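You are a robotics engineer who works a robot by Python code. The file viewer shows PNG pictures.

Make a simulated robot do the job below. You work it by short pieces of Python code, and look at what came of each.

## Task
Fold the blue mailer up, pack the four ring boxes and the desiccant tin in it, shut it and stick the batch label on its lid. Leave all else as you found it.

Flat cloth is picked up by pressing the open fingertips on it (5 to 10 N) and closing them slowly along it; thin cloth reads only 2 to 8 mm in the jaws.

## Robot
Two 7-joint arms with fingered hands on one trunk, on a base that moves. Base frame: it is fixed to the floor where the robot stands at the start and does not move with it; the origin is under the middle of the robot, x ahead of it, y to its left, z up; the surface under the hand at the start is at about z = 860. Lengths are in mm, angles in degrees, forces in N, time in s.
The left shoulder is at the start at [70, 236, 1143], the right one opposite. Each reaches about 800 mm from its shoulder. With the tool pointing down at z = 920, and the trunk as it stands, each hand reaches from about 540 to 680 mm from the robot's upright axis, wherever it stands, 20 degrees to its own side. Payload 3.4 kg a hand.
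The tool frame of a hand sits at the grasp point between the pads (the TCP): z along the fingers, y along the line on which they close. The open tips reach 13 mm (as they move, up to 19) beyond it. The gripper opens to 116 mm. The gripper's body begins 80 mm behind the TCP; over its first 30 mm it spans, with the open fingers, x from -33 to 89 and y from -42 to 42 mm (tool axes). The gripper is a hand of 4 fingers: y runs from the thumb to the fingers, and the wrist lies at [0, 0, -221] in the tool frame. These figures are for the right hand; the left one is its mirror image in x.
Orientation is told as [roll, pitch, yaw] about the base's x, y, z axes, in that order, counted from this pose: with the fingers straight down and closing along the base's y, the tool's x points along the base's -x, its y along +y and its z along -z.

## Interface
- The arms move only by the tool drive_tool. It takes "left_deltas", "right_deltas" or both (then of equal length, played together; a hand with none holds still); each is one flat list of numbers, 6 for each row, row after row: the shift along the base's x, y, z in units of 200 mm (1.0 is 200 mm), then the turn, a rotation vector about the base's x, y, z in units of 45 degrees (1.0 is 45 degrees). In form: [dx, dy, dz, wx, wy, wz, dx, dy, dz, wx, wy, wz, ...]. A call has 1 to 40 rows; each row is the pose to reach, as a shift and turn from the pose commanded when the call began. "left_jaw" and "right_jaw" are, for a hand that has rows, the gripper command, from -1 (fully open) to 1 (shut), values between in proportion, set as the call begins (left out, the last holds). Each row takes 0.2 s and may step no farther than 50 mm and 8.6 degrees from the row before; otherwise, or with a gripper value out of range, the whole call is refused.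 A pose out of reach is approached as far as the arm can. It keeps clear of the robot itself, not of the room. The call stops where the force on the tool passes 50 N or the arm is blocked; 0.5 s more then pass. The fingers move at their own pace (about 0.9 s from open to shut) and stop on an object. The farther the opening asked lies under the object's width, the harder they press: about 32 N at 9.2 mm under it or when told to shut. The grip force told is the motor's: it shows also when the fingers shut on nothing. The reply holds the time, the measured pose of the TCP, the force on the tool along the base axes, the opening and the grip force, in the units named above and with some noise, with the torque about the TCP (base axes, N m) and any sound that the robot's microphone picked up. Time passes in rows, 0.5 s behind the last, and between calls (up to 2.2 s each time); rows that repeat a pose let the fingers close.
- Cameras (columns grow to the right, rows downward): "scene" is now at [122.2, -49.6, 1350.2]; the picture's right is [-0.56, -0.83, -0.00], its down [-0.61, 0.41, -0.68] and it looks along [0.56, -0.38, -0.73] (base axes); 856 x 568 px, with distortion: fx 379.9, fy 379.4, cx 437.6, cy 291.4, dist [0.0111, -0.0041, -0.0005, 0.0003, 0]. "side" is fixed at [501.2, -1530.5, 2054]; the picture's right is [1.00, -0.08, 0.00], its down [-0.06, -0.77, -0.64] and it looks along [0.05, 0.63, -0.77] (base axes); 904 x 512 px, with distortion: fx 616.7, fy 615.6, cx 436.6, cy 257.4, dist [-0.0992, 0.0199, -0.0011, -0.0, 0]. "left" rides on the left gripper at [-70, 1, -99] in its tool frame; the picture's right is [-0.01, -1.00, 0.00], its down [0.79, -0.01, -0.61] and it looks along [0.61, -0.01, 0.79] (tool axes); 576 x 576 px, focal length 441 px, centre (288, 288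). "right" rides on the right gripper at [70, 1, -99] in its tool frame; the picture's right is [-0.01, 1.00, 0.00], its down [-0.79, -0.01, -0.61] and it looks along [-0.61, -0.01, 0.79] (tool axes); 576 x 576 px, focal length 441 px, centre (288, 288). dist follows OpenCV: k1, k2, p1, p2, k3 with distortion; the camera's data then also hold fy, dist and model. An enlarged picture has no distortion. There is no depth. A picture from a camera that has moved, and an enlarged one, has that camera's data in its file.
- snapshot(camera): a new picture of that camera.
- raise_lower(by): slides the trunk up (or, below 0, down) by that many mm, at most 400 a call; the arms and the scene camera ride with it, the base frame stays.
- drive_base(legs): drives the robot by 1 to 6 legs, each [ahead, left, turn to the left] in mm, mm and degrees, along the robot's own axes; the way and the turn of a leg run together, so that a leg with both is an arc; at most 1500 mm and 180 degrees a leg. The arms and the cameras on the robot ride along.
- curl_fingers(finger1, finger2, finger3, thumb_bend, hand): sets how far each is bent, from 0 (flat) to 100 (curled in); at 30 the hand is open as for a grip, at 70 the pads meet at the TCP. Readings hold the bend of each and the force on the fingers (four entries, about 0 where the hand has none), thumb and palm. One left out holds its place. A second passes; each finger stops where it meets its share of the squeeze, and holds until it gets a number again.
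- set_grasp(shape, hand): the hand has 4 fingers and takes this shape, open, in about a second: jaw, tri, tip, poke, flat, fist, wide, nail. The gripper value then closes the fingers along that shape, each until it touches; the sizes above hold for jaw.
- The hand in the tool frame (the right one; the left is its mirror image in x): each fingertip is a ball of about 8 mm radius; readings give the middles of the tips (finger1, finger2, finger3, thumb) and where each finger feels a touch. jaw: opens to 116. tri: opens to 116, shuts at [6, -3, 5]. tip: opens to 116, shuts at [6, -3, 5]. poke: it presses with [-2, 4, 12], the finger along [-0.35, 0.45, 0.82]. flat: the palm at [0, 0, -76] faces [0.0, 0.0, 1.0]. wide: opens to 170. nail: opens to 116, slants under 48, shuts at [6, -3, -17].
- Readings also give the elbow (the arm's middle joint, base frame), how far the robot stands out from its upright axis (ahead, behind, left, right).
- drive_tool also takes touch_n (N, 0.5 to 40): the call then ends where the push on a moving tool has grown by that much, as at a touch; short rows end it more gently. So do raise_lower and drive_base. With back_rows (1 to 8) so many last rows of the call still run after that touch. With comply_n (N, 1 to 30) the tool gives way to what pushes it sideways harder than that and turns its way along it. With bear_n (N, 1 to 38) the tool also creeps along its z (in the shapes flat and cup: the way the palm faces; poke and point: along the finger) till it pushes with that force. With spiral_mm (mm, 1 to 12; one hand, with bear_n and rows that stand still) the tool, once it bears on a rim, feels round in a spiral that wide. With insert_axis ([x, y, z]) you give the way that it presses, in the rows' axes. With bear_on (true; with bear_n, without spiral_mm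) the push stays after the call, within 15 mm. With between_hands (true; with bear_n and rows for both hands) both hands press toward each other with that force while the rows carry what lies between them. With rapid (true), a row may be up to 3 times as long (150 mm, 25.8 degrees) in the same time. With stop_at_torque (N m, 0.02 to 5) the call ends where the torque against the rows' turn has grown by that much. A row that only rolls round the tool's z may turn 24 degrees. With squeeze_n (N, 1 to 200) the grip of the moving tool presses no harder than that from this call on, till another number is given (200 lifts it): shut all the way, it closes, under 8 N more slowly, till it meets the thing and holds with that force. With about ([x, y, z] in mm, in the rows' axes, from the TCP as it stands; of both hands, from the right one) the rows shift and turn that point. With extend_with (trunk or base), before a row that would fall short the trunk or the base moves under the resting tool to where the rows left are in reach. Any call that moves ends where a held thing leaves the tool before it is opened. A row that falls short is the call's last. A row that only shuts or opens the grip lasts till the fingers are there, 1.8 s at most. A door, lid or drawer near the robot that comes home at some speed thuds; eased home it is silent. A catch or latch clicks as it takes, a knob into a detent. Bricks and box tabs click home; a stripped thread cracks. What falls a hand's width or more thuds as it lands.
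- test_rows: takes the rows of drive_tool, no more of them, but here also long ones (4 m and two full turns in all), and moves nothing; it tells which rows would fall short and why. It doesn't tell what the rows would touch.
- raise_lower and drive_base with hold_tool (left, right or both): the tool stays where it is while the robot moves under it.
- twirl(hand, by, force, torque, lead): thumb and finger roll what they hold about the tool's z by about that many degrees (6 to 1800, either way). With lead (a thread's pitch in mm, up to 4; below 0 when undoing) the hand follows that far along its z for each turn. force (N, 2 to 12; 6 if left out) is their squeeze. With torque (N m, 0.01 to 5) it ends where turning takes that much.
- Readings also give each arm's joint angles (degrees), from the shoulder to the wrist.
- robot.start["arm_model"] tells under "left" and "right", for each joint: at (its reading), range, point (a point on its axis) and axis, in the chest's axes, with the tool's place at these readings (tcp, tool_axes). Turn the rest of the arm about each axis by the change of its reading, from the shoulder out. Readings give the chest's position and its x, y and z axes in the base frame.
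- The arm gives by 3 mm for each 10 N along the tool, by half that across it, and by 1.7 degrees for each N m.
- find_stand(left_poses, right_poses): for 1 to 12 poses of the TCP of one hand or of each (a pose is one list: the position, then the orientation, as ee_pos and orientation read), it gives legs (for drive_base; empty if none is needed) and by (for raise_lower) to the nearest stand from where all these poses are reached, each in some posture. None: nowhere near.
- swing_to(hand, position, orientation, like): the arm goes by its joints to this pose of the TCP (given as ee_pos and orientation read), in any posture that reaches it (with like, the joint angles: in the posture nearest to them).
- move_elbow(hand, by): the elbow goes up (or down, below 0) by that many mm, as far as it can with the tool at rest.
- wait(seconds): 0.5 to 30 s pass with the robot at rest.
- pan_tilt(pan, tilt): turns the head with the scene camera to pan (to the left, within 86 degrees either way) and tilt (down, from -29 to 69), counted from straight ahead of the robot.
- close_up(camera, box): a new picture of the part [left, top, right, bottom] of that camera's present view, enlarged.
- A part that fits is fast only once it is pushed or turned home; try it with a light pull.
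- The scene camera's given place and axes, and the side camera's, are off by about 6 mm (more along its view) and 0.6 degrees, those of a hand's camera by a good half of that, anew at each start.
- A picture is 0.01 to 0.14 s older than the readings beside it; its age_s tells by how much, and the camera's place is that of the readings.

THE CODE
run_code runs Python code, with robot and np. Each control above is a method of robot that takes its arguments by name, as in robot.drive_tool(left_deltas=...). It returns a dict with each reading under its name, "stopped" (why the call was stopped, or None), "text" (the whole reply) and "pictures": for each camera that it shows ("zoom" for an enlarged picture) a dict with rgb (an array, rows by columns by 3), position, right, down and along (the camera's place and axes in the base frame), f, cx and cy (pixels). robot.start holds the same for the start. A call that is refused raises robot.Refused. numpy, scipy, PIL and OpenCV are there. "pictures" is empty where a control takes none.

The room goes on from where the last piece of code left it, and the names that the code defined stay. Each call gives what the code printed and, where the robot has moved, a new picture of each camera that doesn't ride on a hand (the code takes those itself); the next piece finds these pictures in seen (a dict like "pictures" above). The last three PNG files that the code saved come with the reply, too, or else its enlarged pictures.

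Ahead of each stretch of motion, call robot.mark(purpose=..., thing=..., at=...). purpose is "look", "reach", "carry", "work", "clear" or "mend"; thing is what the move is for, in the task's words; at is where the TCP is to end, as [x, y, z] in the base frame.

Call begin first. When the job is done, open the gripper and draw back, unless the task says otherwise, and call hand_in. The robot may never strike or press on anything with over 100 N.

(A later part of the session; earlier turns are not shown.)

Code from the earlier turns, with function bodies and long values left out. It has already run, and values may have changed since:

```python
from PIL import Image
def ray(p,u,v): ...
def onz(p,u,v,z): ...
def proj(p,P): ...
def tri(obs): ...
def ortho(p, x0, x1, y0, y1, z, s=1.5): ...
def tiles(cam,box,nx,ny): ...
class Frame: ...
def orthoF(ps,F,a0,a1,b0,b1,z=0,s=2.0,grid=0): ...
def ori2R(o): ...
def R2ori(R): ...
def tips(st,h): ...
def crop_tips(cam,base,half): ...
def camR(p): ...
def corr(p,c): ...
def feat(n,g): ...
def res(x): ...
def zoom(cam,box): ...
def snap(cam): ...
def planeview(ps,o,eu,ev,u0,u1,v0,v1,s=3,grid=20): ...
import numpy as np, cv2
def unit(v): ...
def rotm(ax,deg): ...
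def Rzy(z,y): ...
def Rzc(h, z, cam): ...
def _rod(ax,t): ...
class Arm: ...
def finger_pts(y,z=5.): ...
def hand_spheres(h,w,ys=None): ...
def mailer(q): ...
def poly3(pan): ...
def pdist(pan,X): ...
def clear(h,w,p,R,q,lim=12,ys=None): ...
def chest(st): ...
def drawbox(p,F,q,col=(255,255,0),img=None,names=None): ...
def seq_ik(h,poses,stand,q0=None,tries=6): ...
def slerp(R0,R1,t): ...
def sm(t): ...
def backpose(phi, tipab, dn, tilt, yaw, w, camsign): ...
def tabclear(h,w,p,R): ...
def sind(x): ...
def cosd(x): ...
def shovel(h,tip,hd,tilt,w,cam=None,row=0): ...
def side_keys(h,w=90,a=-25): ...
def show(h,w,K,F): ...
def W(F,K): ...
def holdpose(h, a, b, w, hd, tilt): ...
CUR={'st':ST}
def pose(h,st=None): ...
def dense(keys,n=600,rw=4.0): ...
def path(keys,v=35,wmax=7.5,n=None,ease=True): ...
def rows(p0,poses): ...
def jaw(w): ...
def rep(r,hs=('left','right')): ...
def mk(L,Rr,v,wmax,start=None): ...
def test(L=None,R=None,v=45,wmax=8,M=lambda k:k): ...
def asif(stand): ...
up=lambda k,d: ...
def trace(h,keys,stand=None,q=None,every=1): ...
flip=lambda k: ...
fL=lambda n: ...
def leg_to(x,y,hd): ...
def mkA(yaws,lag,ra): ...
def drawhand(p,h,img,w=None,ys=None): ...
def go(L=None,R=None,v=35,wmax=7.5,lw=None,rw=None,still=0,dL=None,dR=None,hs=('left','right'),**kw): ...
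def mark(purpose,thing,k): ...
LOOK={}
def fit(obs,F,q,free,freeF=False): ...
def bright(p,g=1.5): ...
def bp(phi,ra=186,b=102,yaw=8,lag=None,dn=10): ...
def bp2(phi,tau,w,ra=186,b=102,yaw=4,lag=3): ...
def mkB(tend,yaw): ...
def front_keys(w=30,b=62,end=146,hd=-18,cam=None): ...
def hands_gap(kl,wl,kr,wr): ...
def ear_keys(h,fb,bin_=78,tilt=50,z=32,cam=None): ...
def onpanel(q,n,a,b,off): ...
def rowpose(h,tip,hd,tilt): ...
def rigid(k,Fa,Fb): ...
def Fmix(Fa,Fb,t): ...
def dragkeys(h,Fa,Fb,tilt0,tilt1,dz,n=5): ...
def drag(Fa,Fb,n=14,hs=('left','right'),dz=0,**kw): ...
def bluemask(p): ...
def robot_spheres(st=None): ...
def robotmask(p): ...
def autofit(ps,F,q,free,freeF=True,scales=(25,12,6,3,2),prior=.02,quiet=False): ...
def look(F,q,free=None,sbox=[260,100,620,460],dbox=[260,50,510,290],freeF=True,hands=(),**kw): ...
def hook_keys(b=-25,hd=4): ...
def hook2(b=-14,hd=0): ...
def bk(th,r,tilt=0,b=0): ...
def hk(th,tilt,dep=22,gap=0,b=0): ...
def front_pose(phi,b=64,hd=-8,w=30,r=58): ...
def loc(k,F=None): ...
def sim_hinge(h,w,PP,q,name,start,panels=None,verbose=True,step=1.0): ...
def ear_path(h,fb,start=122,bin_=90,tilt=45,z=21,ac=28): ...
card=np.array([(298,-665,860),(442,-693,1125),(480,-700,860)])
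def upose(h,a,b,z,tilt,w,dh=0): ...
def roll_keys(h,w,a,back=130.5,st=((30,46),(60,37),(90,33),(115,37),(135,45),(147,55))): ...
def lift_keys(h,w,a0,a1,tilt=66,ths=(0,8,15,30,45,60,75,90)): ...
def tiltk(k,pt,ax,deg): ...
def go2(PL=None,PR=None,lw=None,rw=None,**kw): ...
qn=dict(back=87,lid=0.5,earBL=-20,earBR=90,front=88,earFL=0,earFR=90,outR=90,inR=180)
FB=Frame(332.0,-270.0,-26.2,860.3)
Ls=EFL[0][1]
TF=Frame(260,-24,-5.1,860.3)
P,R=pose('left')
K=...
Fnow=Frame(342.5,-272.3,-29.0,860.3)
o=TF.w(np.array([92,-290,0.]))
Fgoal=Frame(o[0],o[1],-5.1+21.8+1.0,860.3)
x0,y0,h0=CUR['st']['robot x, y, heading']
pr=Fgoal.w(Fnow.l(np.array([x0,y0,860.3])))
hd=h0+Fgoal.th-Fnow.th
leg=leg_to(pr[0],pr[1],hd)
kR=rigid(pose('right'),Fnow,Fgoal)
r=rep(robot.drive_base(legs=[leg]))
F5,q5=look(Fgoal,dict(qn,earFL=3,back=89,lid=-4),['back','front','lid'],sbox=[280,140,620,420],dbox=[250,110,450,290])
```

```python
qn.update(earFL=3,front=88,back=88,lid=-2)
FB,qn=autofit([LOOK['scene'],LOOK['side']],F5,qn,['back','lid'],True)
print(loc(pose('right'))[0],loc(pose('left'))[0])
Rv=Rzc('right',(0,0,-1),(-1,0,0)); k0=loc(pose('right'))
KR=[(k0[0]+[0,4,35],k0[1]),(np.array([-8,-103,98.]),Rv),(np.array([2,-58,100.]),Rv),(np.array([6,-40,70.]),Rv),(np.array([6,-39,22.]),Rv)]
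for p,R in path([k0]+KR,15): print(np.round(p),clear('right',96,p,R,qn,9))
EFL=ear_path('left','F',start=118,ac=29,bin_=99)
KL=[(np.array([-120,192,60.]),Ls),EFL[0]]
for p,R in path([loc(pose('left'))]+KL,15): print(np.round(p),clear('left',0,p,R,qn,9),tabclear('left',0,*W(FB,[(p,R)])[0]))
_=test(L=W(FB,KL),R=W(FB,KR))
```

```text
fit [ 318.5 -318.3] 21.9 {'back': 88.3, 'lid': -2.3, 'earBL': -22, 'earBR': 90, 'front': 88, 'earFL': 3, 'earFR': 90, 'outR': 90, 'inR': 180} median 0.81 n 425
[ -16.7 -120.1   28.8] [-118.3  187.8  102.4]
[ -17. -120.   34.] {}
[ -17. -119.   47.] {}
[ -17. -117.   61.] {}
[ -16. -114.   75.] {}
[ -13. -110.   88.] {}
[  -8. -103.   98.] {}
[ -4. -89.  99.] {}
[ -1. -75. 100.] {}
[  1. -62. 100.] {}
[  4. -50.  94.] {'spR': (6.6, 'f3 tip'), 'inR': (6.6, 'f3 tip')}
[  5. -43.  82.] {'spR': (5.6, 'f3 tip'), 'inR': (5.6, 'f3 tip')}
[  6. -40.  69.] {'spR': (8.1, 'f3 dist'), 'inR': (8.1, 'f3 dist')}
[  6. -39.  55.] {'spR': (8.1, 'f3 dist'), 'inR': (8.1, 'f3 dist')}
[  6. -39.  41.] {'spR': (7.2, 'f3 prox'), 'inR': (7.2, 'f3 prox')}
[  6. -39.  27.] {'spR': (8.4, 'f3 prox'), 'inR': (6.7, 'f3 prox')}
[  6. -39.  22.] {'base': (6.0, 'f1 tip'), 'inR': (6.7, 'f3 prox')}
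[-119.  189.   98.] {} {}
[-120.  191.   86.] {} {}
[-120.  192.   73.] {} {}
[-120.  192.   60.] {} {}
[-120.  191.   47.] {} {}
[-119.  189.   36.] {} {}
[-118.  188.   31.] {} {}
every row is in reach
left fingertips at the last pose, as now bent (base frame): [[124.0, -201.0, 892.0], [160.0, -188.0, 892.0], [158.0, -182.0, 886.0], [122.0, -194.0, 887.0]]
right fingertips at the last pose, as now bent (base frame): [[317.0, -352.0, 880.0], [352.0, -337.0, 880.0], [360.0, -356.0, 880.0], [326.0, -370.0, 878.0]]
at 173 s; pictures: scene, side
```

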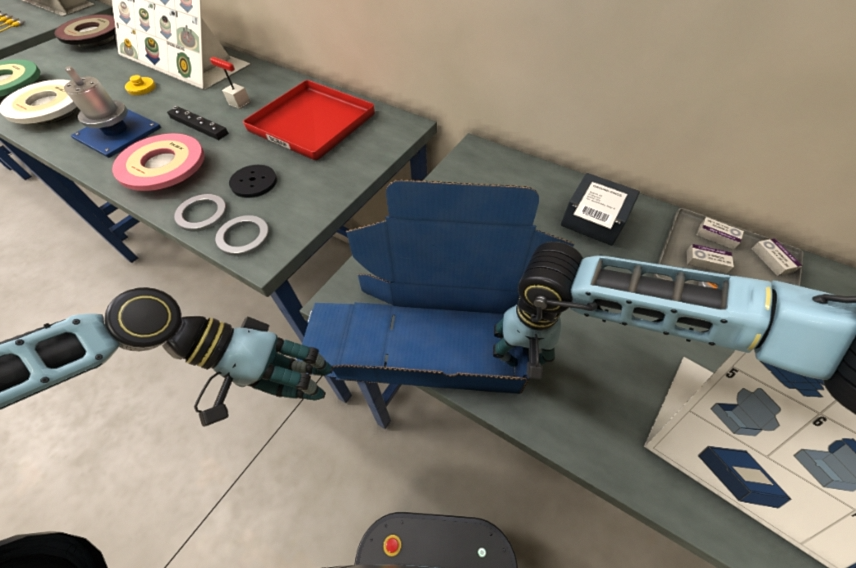

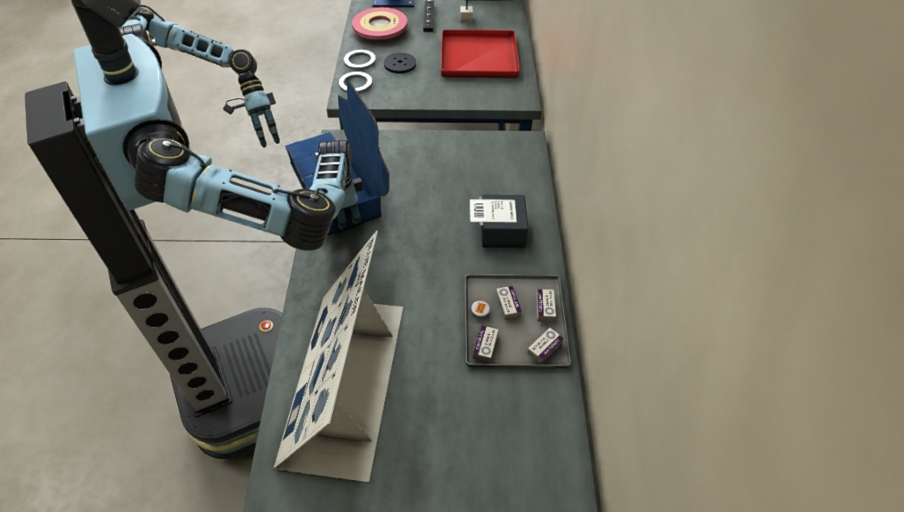

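```python
o=FB.w(np.array([0,-2.3,0.])); FB=Frame(o[0],o[1],FB.th,860.3)
k0=loc(pose('right'))
KR=[(k0[0]+[0,2,35],k0[1]),(np.array([-8,-103,98.]),Rv),(np.array([2,-58,100.]),Rv),(np.array([6,-39,70.]),Rv),(np.array([6,-38,22.]),Rv)]
mark('reach','base of the blue mailer',W(FB,[KR[-1]])[0])
PR=[pose('right')]+path([pose('right')]+W(FB,KR),30)
r=go2(path([pose('left')]+W(FB,KL),n=len(PR)),PR,rw=96)
if r['stopped'] is None and r['right_width']>90:
    r=go(R=[up(pose('right'),-16)],v=3,touch_n=15)
print(loc(pose('right'))[0],loc(pose('left'))[0])
F5,q5=look(FB,qn,['back','lid'],sbox=[280,140,620,420],dbox=[250,110,450,290])
pl=snap('left'); Image.fromarray(drawbox(pl,FB,qn,img=np.ascontiguousarray(bright(pl,1.7)))).save('c.png')
```

```text
rows 10
t 176.2 stopped: None
  left [139.6, -190.4, 892.8] [45.2, 0.0, -158.2] F [0.2, -1.0, 0.1] T [0.0, 0.03, 0.01] w 0.0 g 32.1 ff [0.0, 0.1, 0.0, 0.0, 0.0, 0.0] q [-3, 66, -33, 112, 100, -51, -81]
  right [339.0, -356.7, 880.5] [0.2, 0.0, 21.8] F [-0.7, 0.0, 1.1] T [0.0, 0.02, -0.02] w 95.9 g 0.2 ff [0.0, 0.0, 0.0, 0.1, 0.0, 0.1] q [65, 21, -94, 85, -113, 76, 158]
  > left joints allow a turn about the tool's z of: [90.0, -250.0]
  > right joints allow a turn about the tool's z of: [40.0, -330.0]
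  > stops so far: 1, the hardest at 53 N
rows 7
t 178.2 stopped: stopped in row 7 (right hand): the force on the tool changed by as much as was asked; the commanded pose now lies on the row's line, as far along as the tool got
  left [139.8, -190.3, 892.7] [45.2, 0.0, -158.2] F [-0.2, -0.8, 0.6] T [0.03, 0.01, 0.04] w 0.0 g 31.9 ff [0.0, 0.0, 0.0, 0.1, 0.1, 0.0] q [-3, 66, -33, 111, 100, -51, -81]
  right [338.8, -355.3, 875.4] [0.1, 0.1, 21.8] F [0.1, -0.7, 2.7] T [-0.05, -0.05, -0.01] w 95.8 g 0.0 ff [0.7, 0.4, 1.4, 0.0, 0.5, 0.0] q [64, 20, -94, 84, -113, 75, 158]
  > right_touch: [[19.1, 56.1, 11.3], [-19.1, 55.9, 12.2], [-19.6, -58.1, 11.9], [18.8, -55.9, 12.2]]
  > right joints allow a turn about the tool's z of: [40.0, -330.0]
  > stops so far: 1, the hardest at 53 N
  > stopped in row 7 (right hand): the force on the tool changed by as much as was asked; the commanded pose now lies on the row's line, as far along as the tool got
[  5.  -39.6  15.1] [-118.1  187.7   32.4]
fit [ 318.6 -318.7] 22.1 {'back': 87.5, 'lid': -1.1, 'earBL': -22, 'earBR': 90, 'front': 88, 'earFL': 3, 'earFR': 90, 'outR': 90, 'inR': 180} median 0.85 n 462
at 178 s; pictures: scene, side, a.png, b.png, c.png
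```

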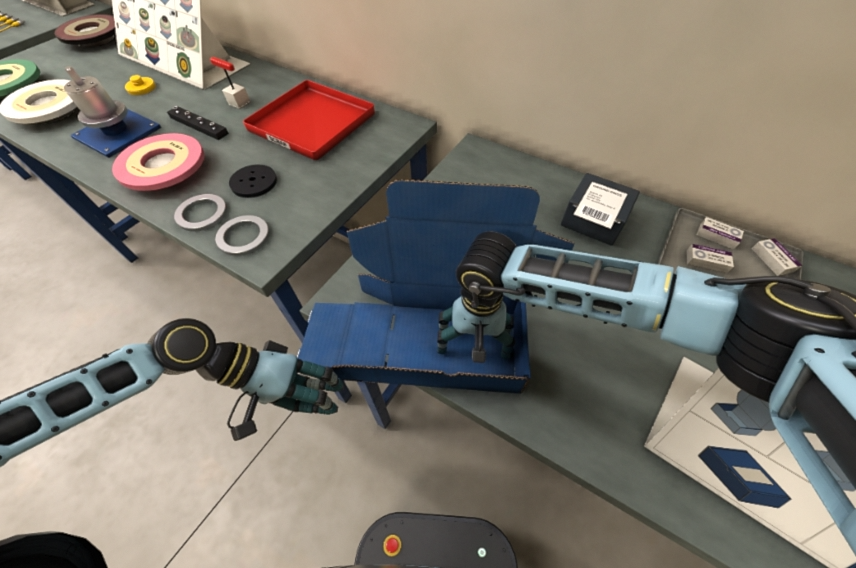

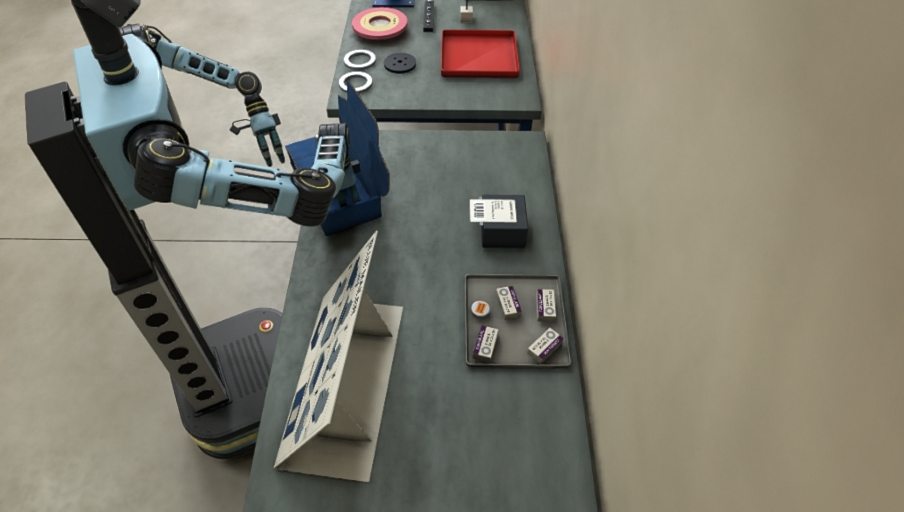

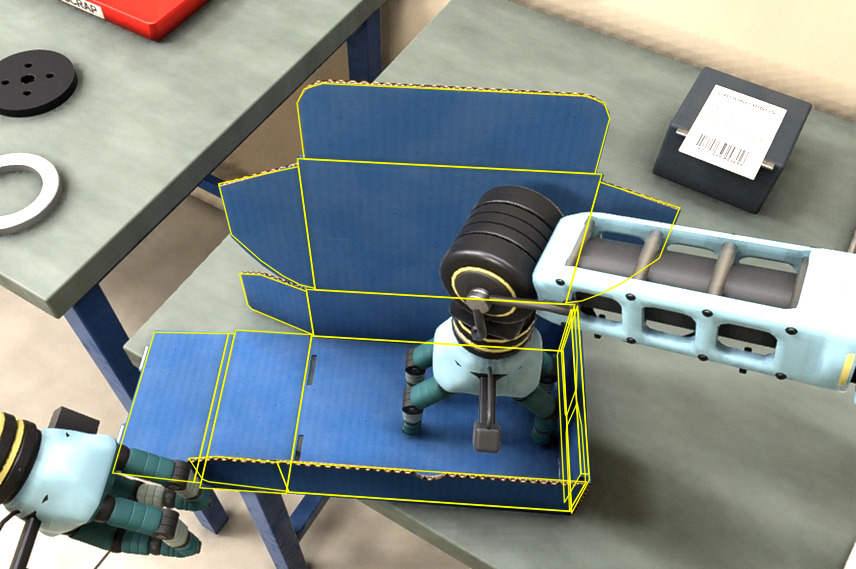

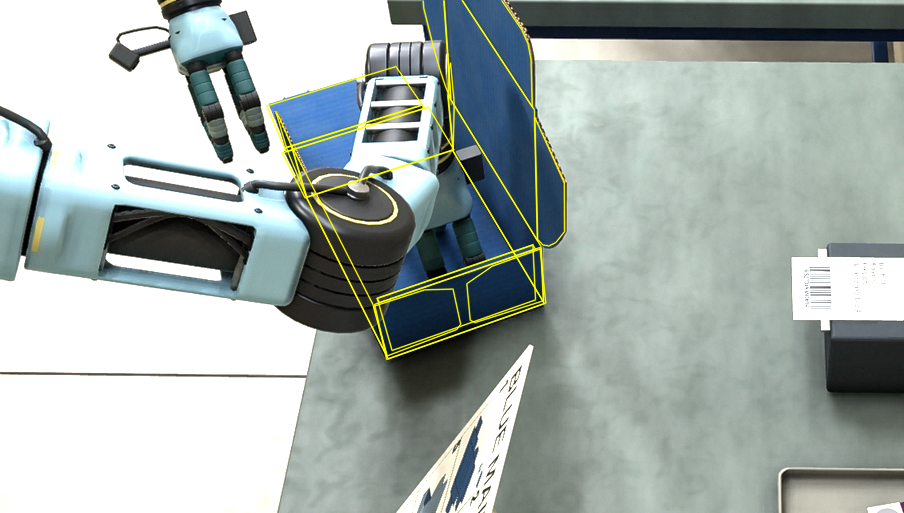

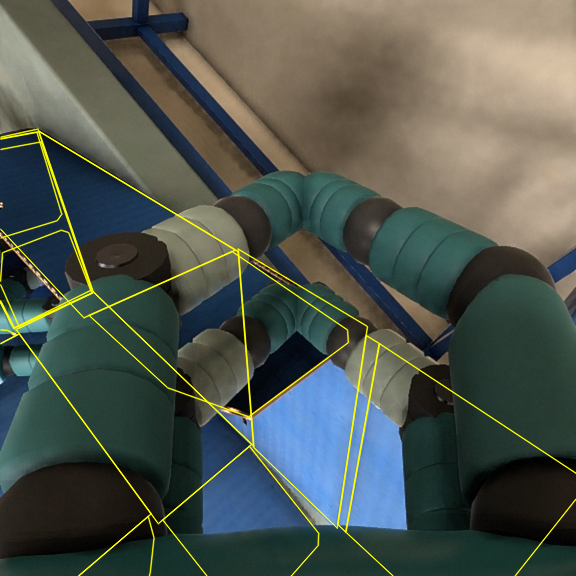

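```python
mark('work','front left ear of the blue mailer',W(FB,[EFL[-1]])[0])
PL=[pose('left')]+path([pose('left')]+W(FB,EFL[1:]),[16]+[20]*6+[14])
PR=[up(pose('right'),-d) for d in (2.5,4.8)]
r=go2(PL,PR)
qq=dict(qn,earFL=135); print(loc(pose('left'))[0])
p=zoom('scene',[350,310,450,410]); img=np.ascontiguousarray(bright(p,2.0))
F5,q5=look(FB,qq,['back','lid'],sbox=[280,140,620,420],dbox=[250,110,450,290])
for e,c in ((125,(255,255,0)),(135,(0,255,0)),(145,(255,0,0))):
    uv=proj(p,F5.w(poly3(mailer(dict(qq,earFL=e))['earFL']))); cv2.polylines(img,[np.int32(uv)],True,c,1)
Image.fromarray(img).save('c.png')
```

```text
rows 10
t 181.3 stopped: None
  left [252.1, -230.8, 890.7] [45.2, 0.0, -158.2] F [0.0, 1.6, 0.5] T [0.02, 0.0, -0.04] w 0.0 g 32.1 ff [0.1, 0.0, 0.1, 0.0, 0.0, 0.0] q [18, 43, -42, 96, 87, -61, -70]
  right [338.3, -355.2, 875.2] [0.0, -0.2, 21.7] F [-0.2, 0.1, 10.7] T [-0.02, -0.04, -0.06] w 95.5 g 0.1 ff [4.0, 1.8, 4.9, 0.0, 1.0, 0.0] q [64, 20, -94, 84, -113, 75, 158]
  > right_touch: [[19.4, 60.3, 11.1], [-18.3, 58.9, 12.0], [-17.7, -61.5, 11.1], [19.5, -57.5, 12.0]]
  > left joints allow a turn about the tool's z of: [100.0, -240.0]
  > right joints allow a turn about the tool's z of: [40.0, -330.0]
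  > stops so far: 1, the hardest at 53 N
[-29.  108.3  30.4]
fit [ 318.8 -318.5] 21.9 {'back': 88.3, 'lid': -2.3, 'earBL': -22, 'earBR': 90, 'front': 88, 'earFL': 135, 'earFR': 90, 'outR': 90, 'inR': 180} median 0.92 n 435
at 181 s; pictures: scene, side, a.png, b.png, c.png
```

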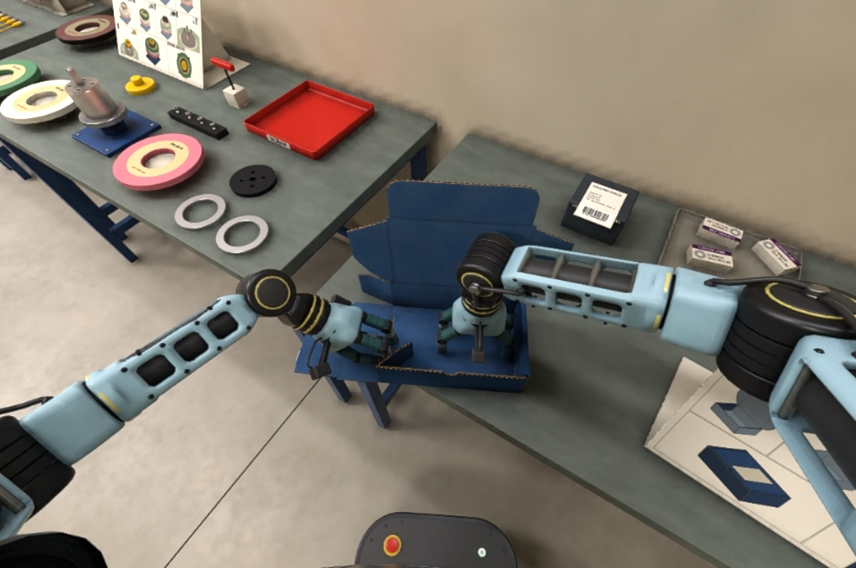

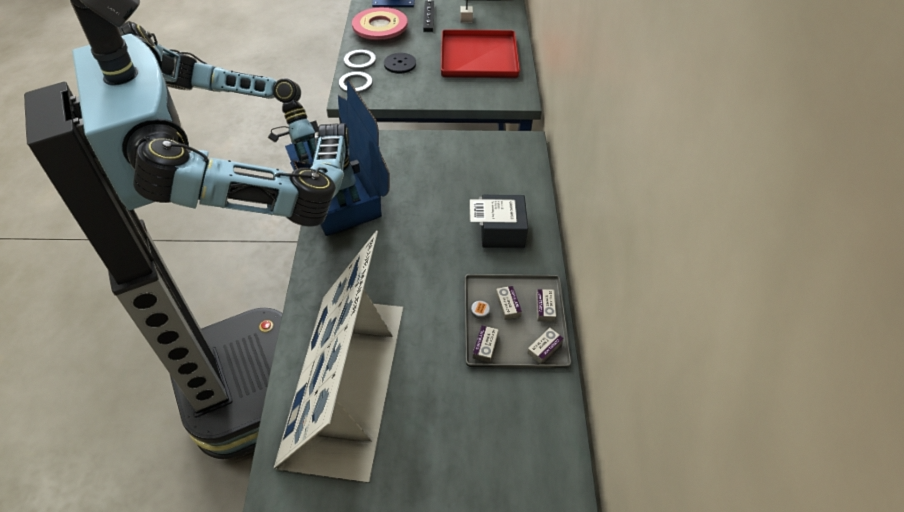

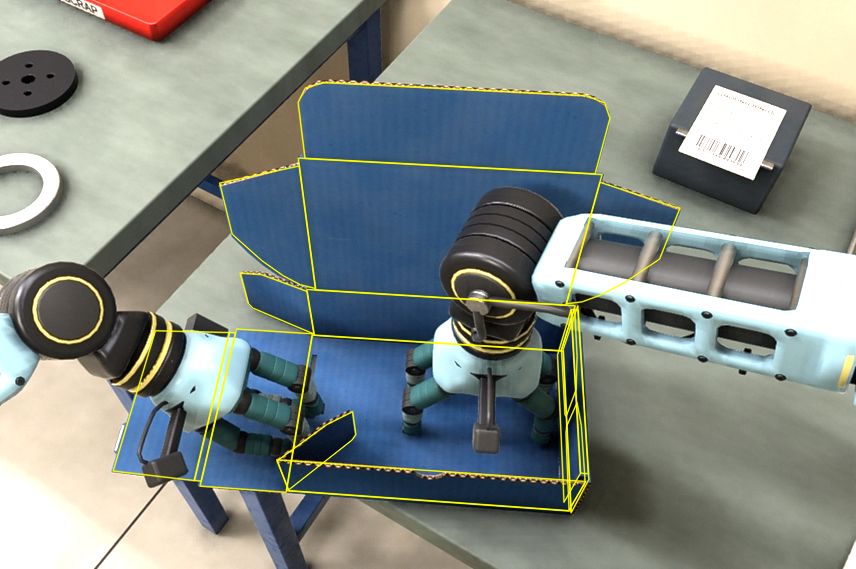

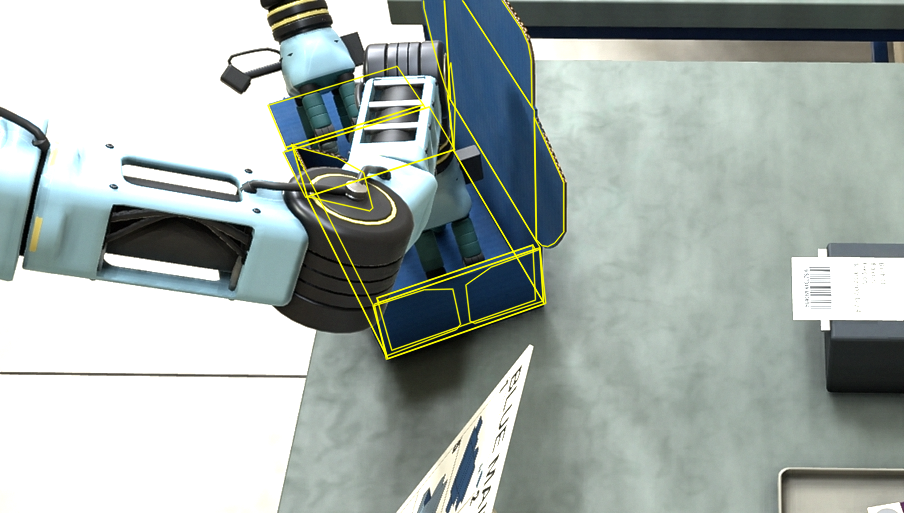

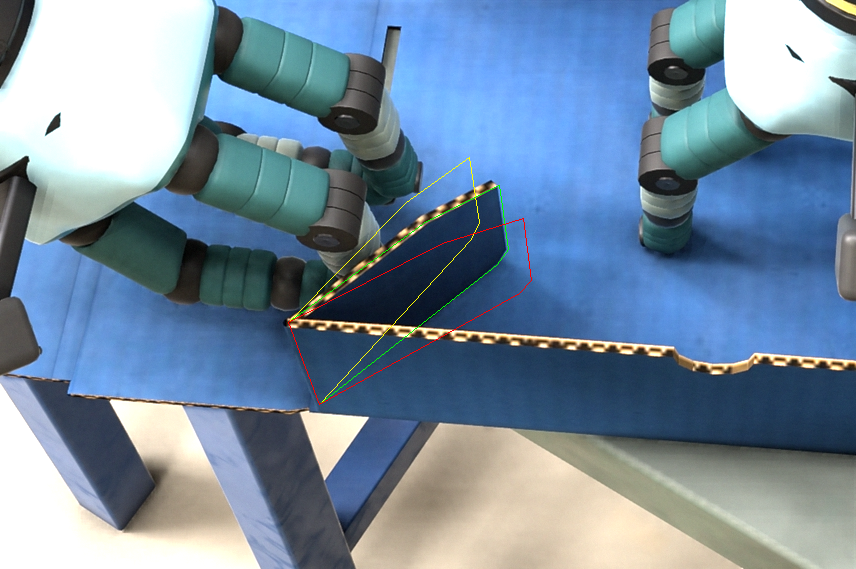

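```python
r=go(L=W(FB,[(np.array([-31,90,30.9]),Ls)]),v=3,touch_n=2.0)
print(loc(pose('left'))[0])
p=zoom('scene',[350,310,450,410]); img=np.ascontiguousarray(bright(p,2.0))
for e,c in ((155,(255,255,0)),(135,(0,255,0)),(145,(255,0,0))):
    uv=proj(p,F5.w(poly3(mailer(dict(qq,earFL=e))['earFL']))); cv2.polylines(img,[np.int32(uv)],True,c,1)
Image.fromarray(img).save('c.png')
# back-left ear, with the hand turned toward the lid at first to stay in reach
def bl(a,b,z,dh): return shovel('left',(a,b,z),-90+dh,45,0)
EBL=[bl(143,184,21,16),bl(126,178,21,16),bl(82,181,21,12),bl(57,177,21,6),bl(37,160,21,0),bl(30,139,21,0),bl(29,117,21,0),bl(29,109,21,0)]
B2=[(np.array([-22,150,32.]),Ls),bl(10,200,23,4),bl(70,224,23,12),bl(130,216,22,16),bl(145,198,21,16),EBL[0]]
q5=dict(qn,earFL=75)
for p_,R in path([loc(pose('left'))]+B2,20)[3:]: print(np.round(p_),clear('left',0,p_,R,q5,12),tabclear('left',0,*W(FB,[(p_,R)])[0]))
print(sim_hinge('left',0,path(EBL,15),q5,'earBL',-22))
_=test(L=W(FB,B2+EBL[1:]))
```

```text
rows 8
t 183.5 stopped: None
  left [256.7, -250.5, 891.6] [44.7, -0.1, -158.2] F [0.6, -0.3, 1.1] T [-0.03, -0.03, 0.0] w 0.0 g 31.7 ff [0.1, 0.0, 0.1, 0.0, 0.1, 0.0] q [19, 41, -44, 97, 84, -61, -67]
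  right [338.4, -355.3, 875.2] [-0.2, -0.1, 21.8] F [-0.8, 0.5, 10.6] T [-0.11, 0.01, -0.09] w 96.1 g 0.1 ff [4.4, 0.6, 3.2, 0.0, 3.2, 0.0] q [64, 20, -94, 84, -113, 75, 158]
  > right_touch: [[19.5, 61.0, 12.0], [-18.8, 55.8, 11.9], [-18.3, -60.4, 11.7], [18.5, -60.3, 11.8]]
  > left joints allow a turn about the tool's z of: [100.0, -240.0]
  > stops so far: 1, the hardest at 53 N
[-32.1  88.3  31.3]
[-21. 152.  32.] {'earFL': (-1.1, 'f2 tip'), 'outL': (11.8, 'f4 tip')} {'table': (14.8, 'f3 tip')}
[-13. 170.  32.] {} {'table': (15.2, 'f3 tip')}
[ -2. 186.  33.] {} {'table': (15.6, 'f3 tip')}
[ 12. 200.  33.] {} {'table': (15.7, 'f3 tip')}
[ 28. 210.  33.] {} {'table': (15.7, 'f3 tip')}
[ 46. 218.  33.] {} {'table': (15.7, 'f3 tip')}
[ 65. 222.  33.] {} {'table': (15.7, 'f3 tip')}
[ 85. 222.  33.] {} {'table': (15.6, 'f3 tip')}
[105. 220.  33.] {} {'table': (15.4, 'f3 tip')}
[124. 217.  32.] {'earBL': (6.9, 'f1 tip')} {'table': (14.9, 'f3 tip')}
[140. 207.  31.] {'earBL': (9.3, 'f1 dist')} {'table': (14.1, 'f3 tip')}
[145. 190.  31.] {'earBL': (9.9, 'f4 tip')} {'table': (13.7, 'f3 tip')}
[143. 183.  31.] {'earBL': (6.1, 'f4 dist')} {'table': (13.7, 'f3 tip')}
[138.5 180.2  30.9] -22 {'earBL': (0.7, 'f4 dist')}
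[125.6 176.6  30.9] -10.0 {'earBL': (0.2, 'f4 dist')}
[111.3 177.5  30.9] 1.0 {'earBL': (0.1, 'f4 dist')}
[ 97.  178.8  30.9] 12.0 {'earBL': (0.3, 'f1 dist')}
[ 82.6 179.6  30.9] 27.0 {'earBL': (0.5, 'f1 dist')}
[ 68.4 178.3  30.9] 40.0 {'earBL': (0.1, 'f1 tip')}
[ 54.5 174.6  30.9] 52.0 {'earBL': (0.4, 'f1 tip')}
[ 43.  166.2  30.9] 63.0 {'earBL': (0.1, 'f1 tip')}
[ 34.9 154.5  30.9] 75.0 {'earBL': (0.5, 'f1 tip')}
[ 30.4 140.9  30.9] 87.0 {'earBL': (0.6, 'f1 tip')}
[ 29.3 126.6  30.9] 109.0 {'earBL': (-0.1, 'f2 tip')}
[ 29.  113.1  30.9] 131.0 {'earFL': (7.8, 'f4 dist'), 'earBL': (0.1, 'f2 tip')}
[ 29.  107.6  30.9] 137.0 {'earFL': (7.7, 'f4 dist'), 'earBL': (-0.3, 'f2 tip')}
[-22, -10.0, 1.0, 12.0, 27.0, 40.0, 52.0, 63.0, 75.0, 87.0, 109.0, 131.0, 137.0]
every row is in reach
left fingertips at the last pose, as now bent (base frame): [[292.0, -220.0, 892.0], [328.0, -208.0, 892.0], [325.0, -202.0, 886.0], [289.0, -214.0, 886.0]]
at 184 s; pictures: scene, side, c.png
```

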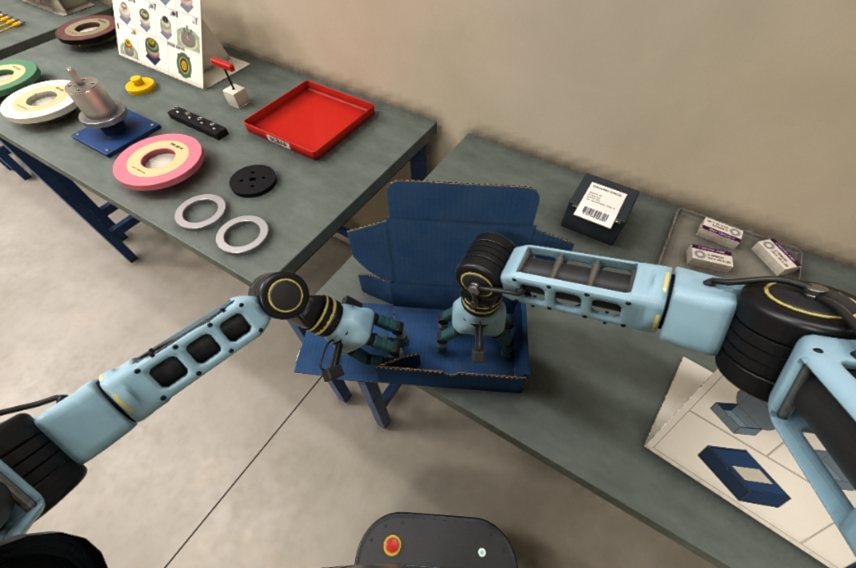

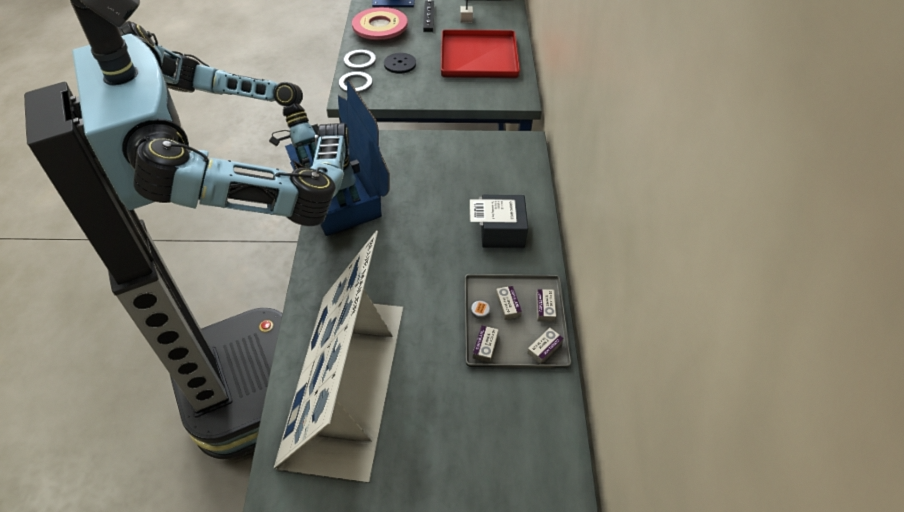

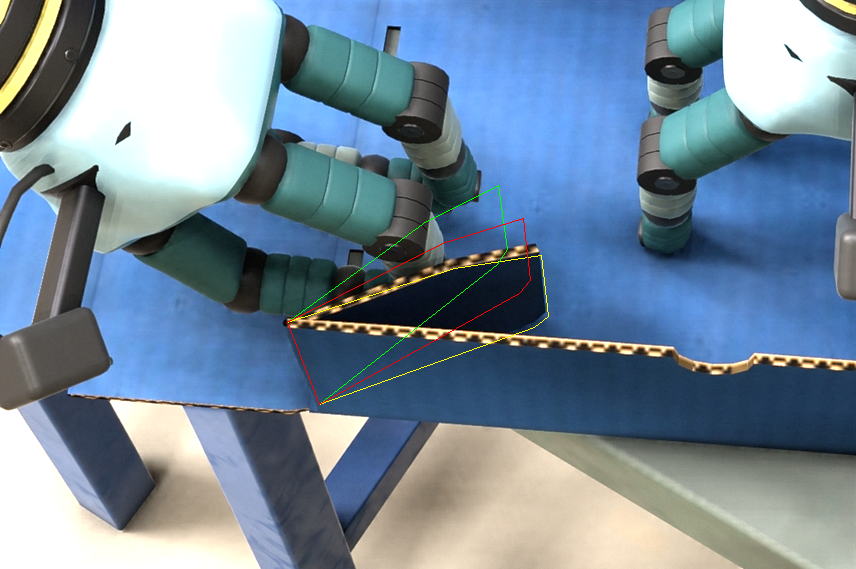

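```python
EBL=EBL[:-1]+[bl(32,91,21,0)]
mark('work','back left ear of the blue mailer',W(FB,[EBL[-1]])[0])
K=B2+EBL[1:]
r=go(L=W(FB,K),v=[25]+[32]*4+[22,18]+[20]*6+[14],dR=[0,0,-1.6])
print(loc(pose('left'))[0])
qq=dict(qn,earFL=79,earBL=153)
F5,q5=look(FB,qq,['back','lid'],sbox=[280,140,620,420],dbox=[250,110,450,290])
```

```text
rows 21
t 188.3 stopped: None
  left [316.9, -224.7, 891.3] [45.1, 0.2, -157.9] F [-1.2, 0.5, -0.5] T [0.03, -0.02, 0.01] w 0.0 g 32.1 ff [0.0, 0.0, 0.0, 0.1, 0.0, 0.1] q [29, 33, -44, 80, 86, -65, -73]
  right [338.4, -355.6, 875.2] [0.0, -0.1, 21.6] F [0.1, -0.1, 14.9] T [-0.1, -0.01, -0.07] w 96.1 g 0.0 ff [2.9, 4.1, 4.1, 0.1, 4.8, 0.0] q [64, 20, -94, 84, -113, 75, 158]
  > right_touch: [[19.7, 60.9, 12.6], [-18.0, 60.4, 11.8], [-18.4, -61.2, 11.9], [19.8, -60.6, 11.4]]
  > left joints allow a turn about the tool's z of: [90.0, -250.0]
  > right joints allow a turn about the tool's z of: [20.0, -330.0]
  > stops so far: 1, the hardest at 53 N
[33.4 89.8 31. ]
fit [ 318.7 -318.4] 21.9 {'back': 87.5, 'lid': -1.3, 'earBL': 153, 'earBR': 90, 'front': 88, 'earFL': 79, 'earFR': 90, 'outR': 90, 'inR': 180} median 0.88 n 415
at 188 s; pictures: scene, side, a.png, b.png
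```

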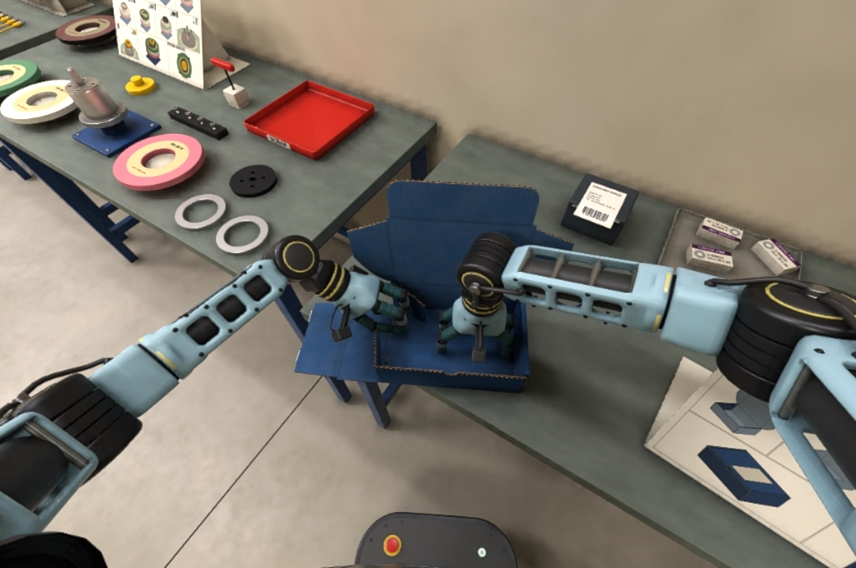

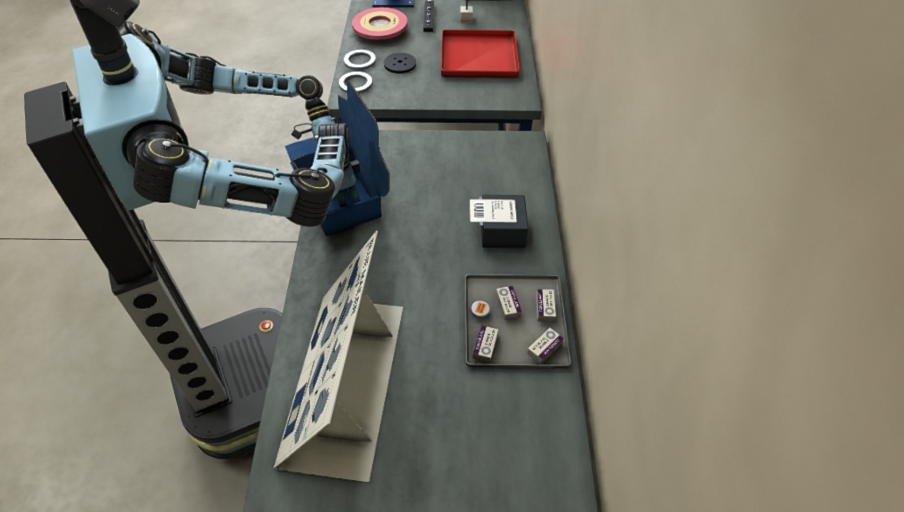

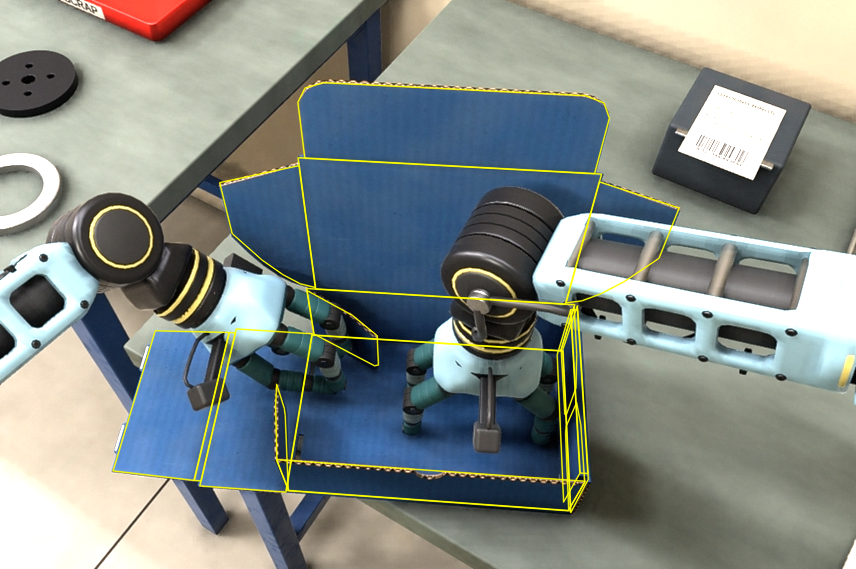

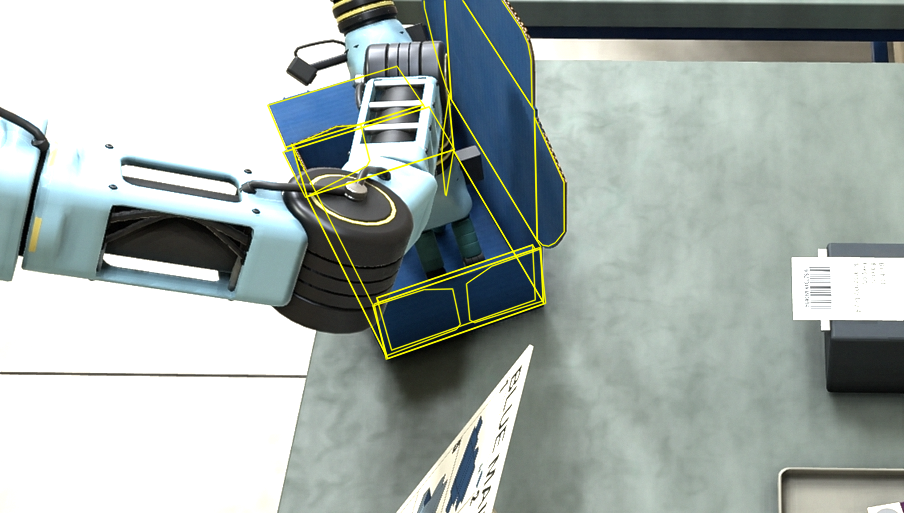

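```python
qn.update(earFL=79,earBL=78,back=87.5,lid=-1.3); w=40; aL=-8
LK=lift_keys('left',w,aL,aL); RK=roll_keys('left',w,aL,back=131.0,st=((30,46),(60,37),(90,33),(115,37),(135,45)))
RK[0]=upose('left',aL,103.7,125.9,57,w); RK.append(upose('left',aL,75.5,31,1,w))
C1=[(np.array([30,150,33.]),Ls),(np.array([14,215,36.]),slerp(Ls,LK[0][1],.2)),(np.array([-2,284,38.]),slerp(Ls,LK[0][1],.6))]
C2=[upose('left',aL,297,10,63,w),upose('left',aL,289,-18,66,w),upose('left',aL,270,-20,66,w)]
for p,R in path([C1[-1]]+C2,12): print(np.round(p),clear('left',w,p,R,qn,12),tabclear('left',w,*W(FB,[(p,R)])[0]))
for (p,R),th in zip(LK,(0,8,15,30,45,60,75,90)): print(th,np.round(p),clear('left',w,p,R,dict(qn,outL=th),12),tabclear('left',w,*W(FB,[(p,R)])[0]))
for (p,R),ph in zip(RK,(30,60,90,115,135,147)):
    qq=dict(qn,outL=90,inL=ph,earFL=90,earBL=90)
    print(ph,np.round(p),hands_gap(W(FB,[(p,R)])[0],w,pose('right'),96),clear('right',96,*loc(pose('right')),qq,25).get('inL'),clear('left',w,p,R,qq,25).get('lid'),clear('left',w,p,R,qq,25).get('wingL'))
trace('left',W(FB,C1+C2+LK[1:]+RK),every=2)
_=test(L=W(FB,C1+C2+LK[1:]+RK))
```

```text
30 46 [ -8.  103.7 125.9] 60.8 lower z 77
60 37 [ -8.   89.7 107.4] 42.5 lower z 70
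90 33 [-8.  82.8 89.2] 30.5 lower z 61
115 37 [-8.  77.4 71.7] 16.8 lower z 56
135 45 [-8.  75.9 52.7] 10.4 lower z 43
[ -3. 288.  35.] {} {}
[ -4. 296.  28.] {} {}
[ -5. 303.  20.] {} {}
[ -7. 310.  10.] {} {}
[ -8. 314.  -1.] {} {}
[ -8. 315. -12.] {} {}
[ -8. 314. -24.] {} {}
[ -8. 310. -35.] {} {}
[ -8. 302. -42.] {} {}
[ -8. 291. -43.] {'inL': (6.4, 'f1 dist')} {}
[ -8. 287. -43.] {'inL': (2.7, 'f1 dist')} {'table': (19.6, 'f2 tip')}
0 [ -8. 283. -41.] {'inL': (-1.9, 'f1 dist')} {'table': (17.8, 'f2 tip')}
8 [ -8. 281. -19.] {'inL': (-2.5, 'f1 dist')} {'table': (17.5, 'f2 tip')}
15 [ -8. 277.  -1.] {'inL': (-2.8, 'f1 dist')} {}
30 [ -8. 262.  36.] {'inL': (-2.6, 'f1 dist')} {'table': (19.9, 'f3 tip')}
45 [ -8. 238.  66.] {'inL': (-1.9, 'f1 dist')} {}
60 [ -8. 212.  89.] {'inL': (0.6, 'f1 tip')} {}
75 [ -8. 180. 104.] {'inL': (0.8, 'f1 tip')} {}
90 [ -8. 146. 110.] {'inL': (0.9, 'f1 tip')} {}
30 [ -8. 124. 106.] (93, 'f2 tip', 'palm') None None None
60 [ -8. 114.  93.] (73, 'f1 tip', 'f1 prox') None None None
90 [ -8. 110.  80.] (58, 'f1 tip', 'f1 prox') None None None
115 [ -8. 106.  69.] (46, 'f1 tip', 'f1 prox') (21.9, 'f1 prox') None None
135 [ -8. 105.  54.] (39, 'f1 dist', 'f1 prox') None None None
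147 [ -8. 104.  37.] (24, 'f1 prox', 'f1 prox') None None None
0 [ 28  39 -41  79  92 -68 -80] err 0 marg 47 elbow [ -64.9  -43.3 1112.5]
2 [  20   45  -25   63  109  -84 -106] err 0 marg 31 elbow [-106.   -28.3 1120.8]
4 [  34   30  -23   17  101  -95 -134] err 43 marg 1 elbow [ -22.5  -56.9 1116.6]
6 [  31   31  -25   27  105  -94 -127] err 11 marg 5 elbow [ -35.4  -58.6 1108.6]
8 [  19   41  -23   58  112  -88 -110] err 0 marg 24 elbow [ -97.8  -43.1 1105.9]
10 [ 12  42 -18  79 111 -82 -95] err 0 marg 31 elbow [-121.4  -44.7 1103. ]
12 [ 12  38 -20  89 105 -76 -86] err 0 marg 36 elbow [-115.8  -58.2 1091. ]
14 [ 24  44 -39 101  85 -70 -61] err 0 marg 43 elbow [ -87.7  -31.8 1119.3]
16 [ 48  41 -68 102  69 -76 -37] err 0 marg 39 elbow [ -19.7  -22.1 1159.9]
18 [ 61  32 -88  95  65 -79 -26] err 0 marg 36 elbow [  36.1  -42.2 1184.2]
left hand would fall short: row 5, 6 (row 5: the arm is stretched; short by 26.0 mm and 3.0 degrees; another posture of the arm reaches the last pose; with extend_with the robot looks for a place from which the rows are in reach)
left fingertips at the last pose, as now bent (base frame): [[257.0, -237.0, 894.0], [293.0, -224.0, 893.0], [289.0, -216.0, 892.0], [254.0, -229.0, 895.0]]
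at 188 s; pictures: scene, side
```

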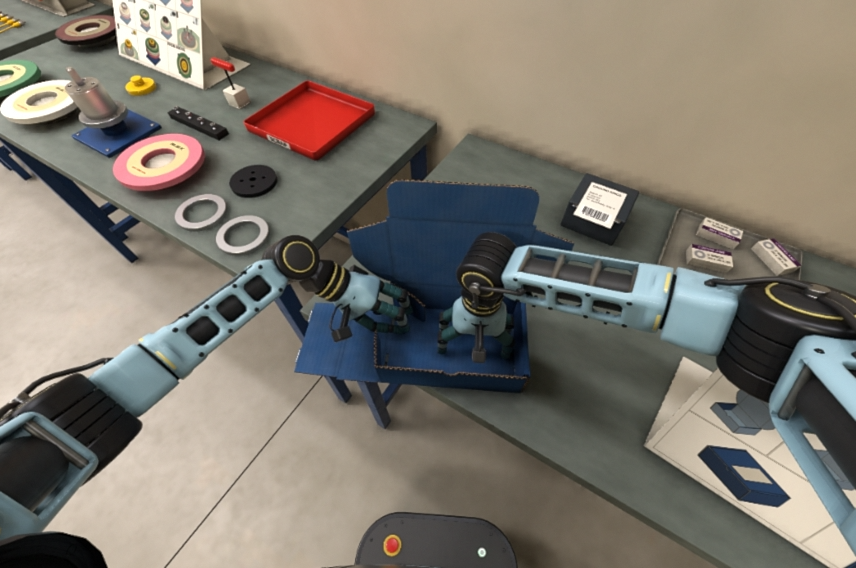

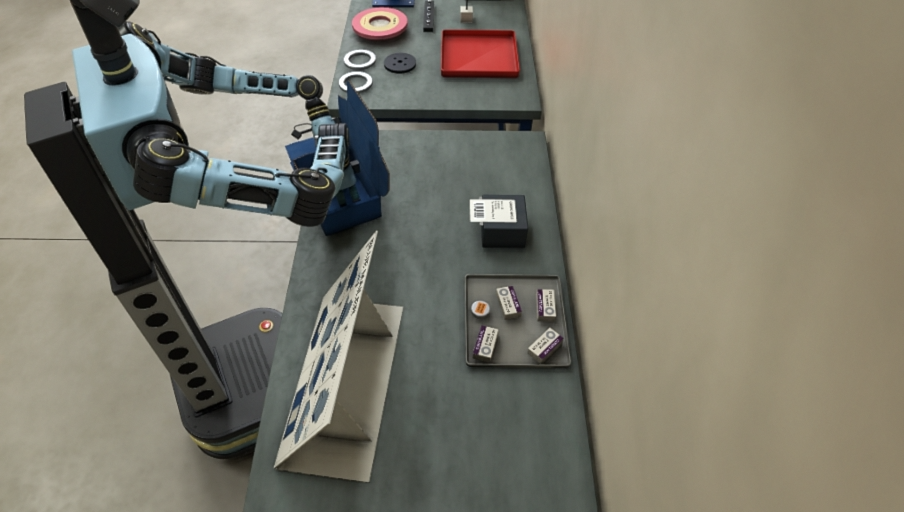

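```python
aL=-14
def lk(th):
    rho=np.interp(th,[0,15,30,45,90],[147,142,138,134,132]); n=np.interp(th,[0,15,30,45],[-21,-18,-14,-9.5])
    return upose('left',aL,120+rho*cosd(th)-n*sind(th),1.5+rho*sind(th)+n*cosd(th),np.interp(th,[0,20],[63,66]),w,np.interp(th,[0,40],[14,0]))
THS=(0,8,15,30,45,60,75,90); LK=[lk(t) for t in THS]
RK=roll_keys('left',w,aL,back=131.0,st=((30,46),(60,37),(90,33),(115,37),(135,45)))
RK[0]=upose('left',aL,103.7,125.9,57,w); RK.append(upose('left',aL,75.5,31,1,w))
C1=[(np.array([30,150,33.]),Ls),(np.array([10,215,36.]),slerp(Ls,LK[0][1],.2)),(np.array([-12,284,38.]),slerp(Ls,LK[0][1],.7))]
C2=[upose('left',aL,299,10,61,w,14),upose('left',aL,290,-19,63,w,14),upose('left',aL,271,-22,63,w,14)]
for p,R in path([C1[-1]]+C2,12): print(np.round(p),clear('left',w,p,R,qn,12),tabclear('left',w,*W(FB,[(p,R)])[0]))
for (p,R),th in zip(LK,THS): print(th,np.round(p),clear('left',w,p,R,dict(qn,outL=th),12),tabclear('left',w,*W(FB,[(p,R)])[0]))
_=test(L=W(FB,C1+C2+LK[1:]+RK))
```

```text
30 46 [-14.  103.7 125.9] 60.8 lower z 77
60 37 [-14.   89.7 107.4] 42.5 lower z 70
90 33 [-14.   82.8  89.2] 30.5 lower z 61
115 37 [-14.   77.4  71.7] 16.8 lower z 56
135 45 [-14.   75.9  52.7] 10.4 lower z 43
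[-13. 287.  36.] {} {}
[-14. 295.  30.] {} {}
[-15. 303.  22.] {} {}
[-17. 309.  14.] {} {}
[-18. 314.   4.] {} {}
[-18. 317.  -6.] {} {}
[-19. 317. -17.] {} {}
[-18. 315. -27.] {} {}
[-18. 311. -37.] {} {}
[-18. 303. -43.] {'inL': (10.6, 'f1 dist')} {}
[-18. 293. -44.] {'inL': (3.2, 'f1 dist')} {}
[-18. 289. -44.] {'inL': (-0.4, 'f1 dist')} {}
0 [-18. 285. -42.] {'inL': (-5.1, 'f1 dist')} {}
8 [-17. 283. -20.] {'inL': (-3.9, 'f1 dist')} {}
15 [-17. 279.  -2.] {'inL': (-2.8, 'f1 dist')} {}
30 [-15. 263.  35.] {'inL': (-2.3, 'f1 dist')} {}
45 [-14. 238.  66.] {'inL': (-1.9, 'f1 dist')} {}
60 [-14. 212.  89.] {'inL': (0.6, 'f1 tip')} {}
75 [-14. 180. 104.] {'inL': (0.8, 'f1 tip')} {}
90 [-14. 146. 110.] {'inL': (0.9, 'f1 tip')} {}
every row is in reach
left fingertips at the last pose, as now bent (base frame): [[252.0, -239.0, 894.0], [287.0, -226.0, 893.0], [284.0, -218.0, 892.0], [248.0, -231.0, 895.0]]
at 188 s; pictures: scene, side
```

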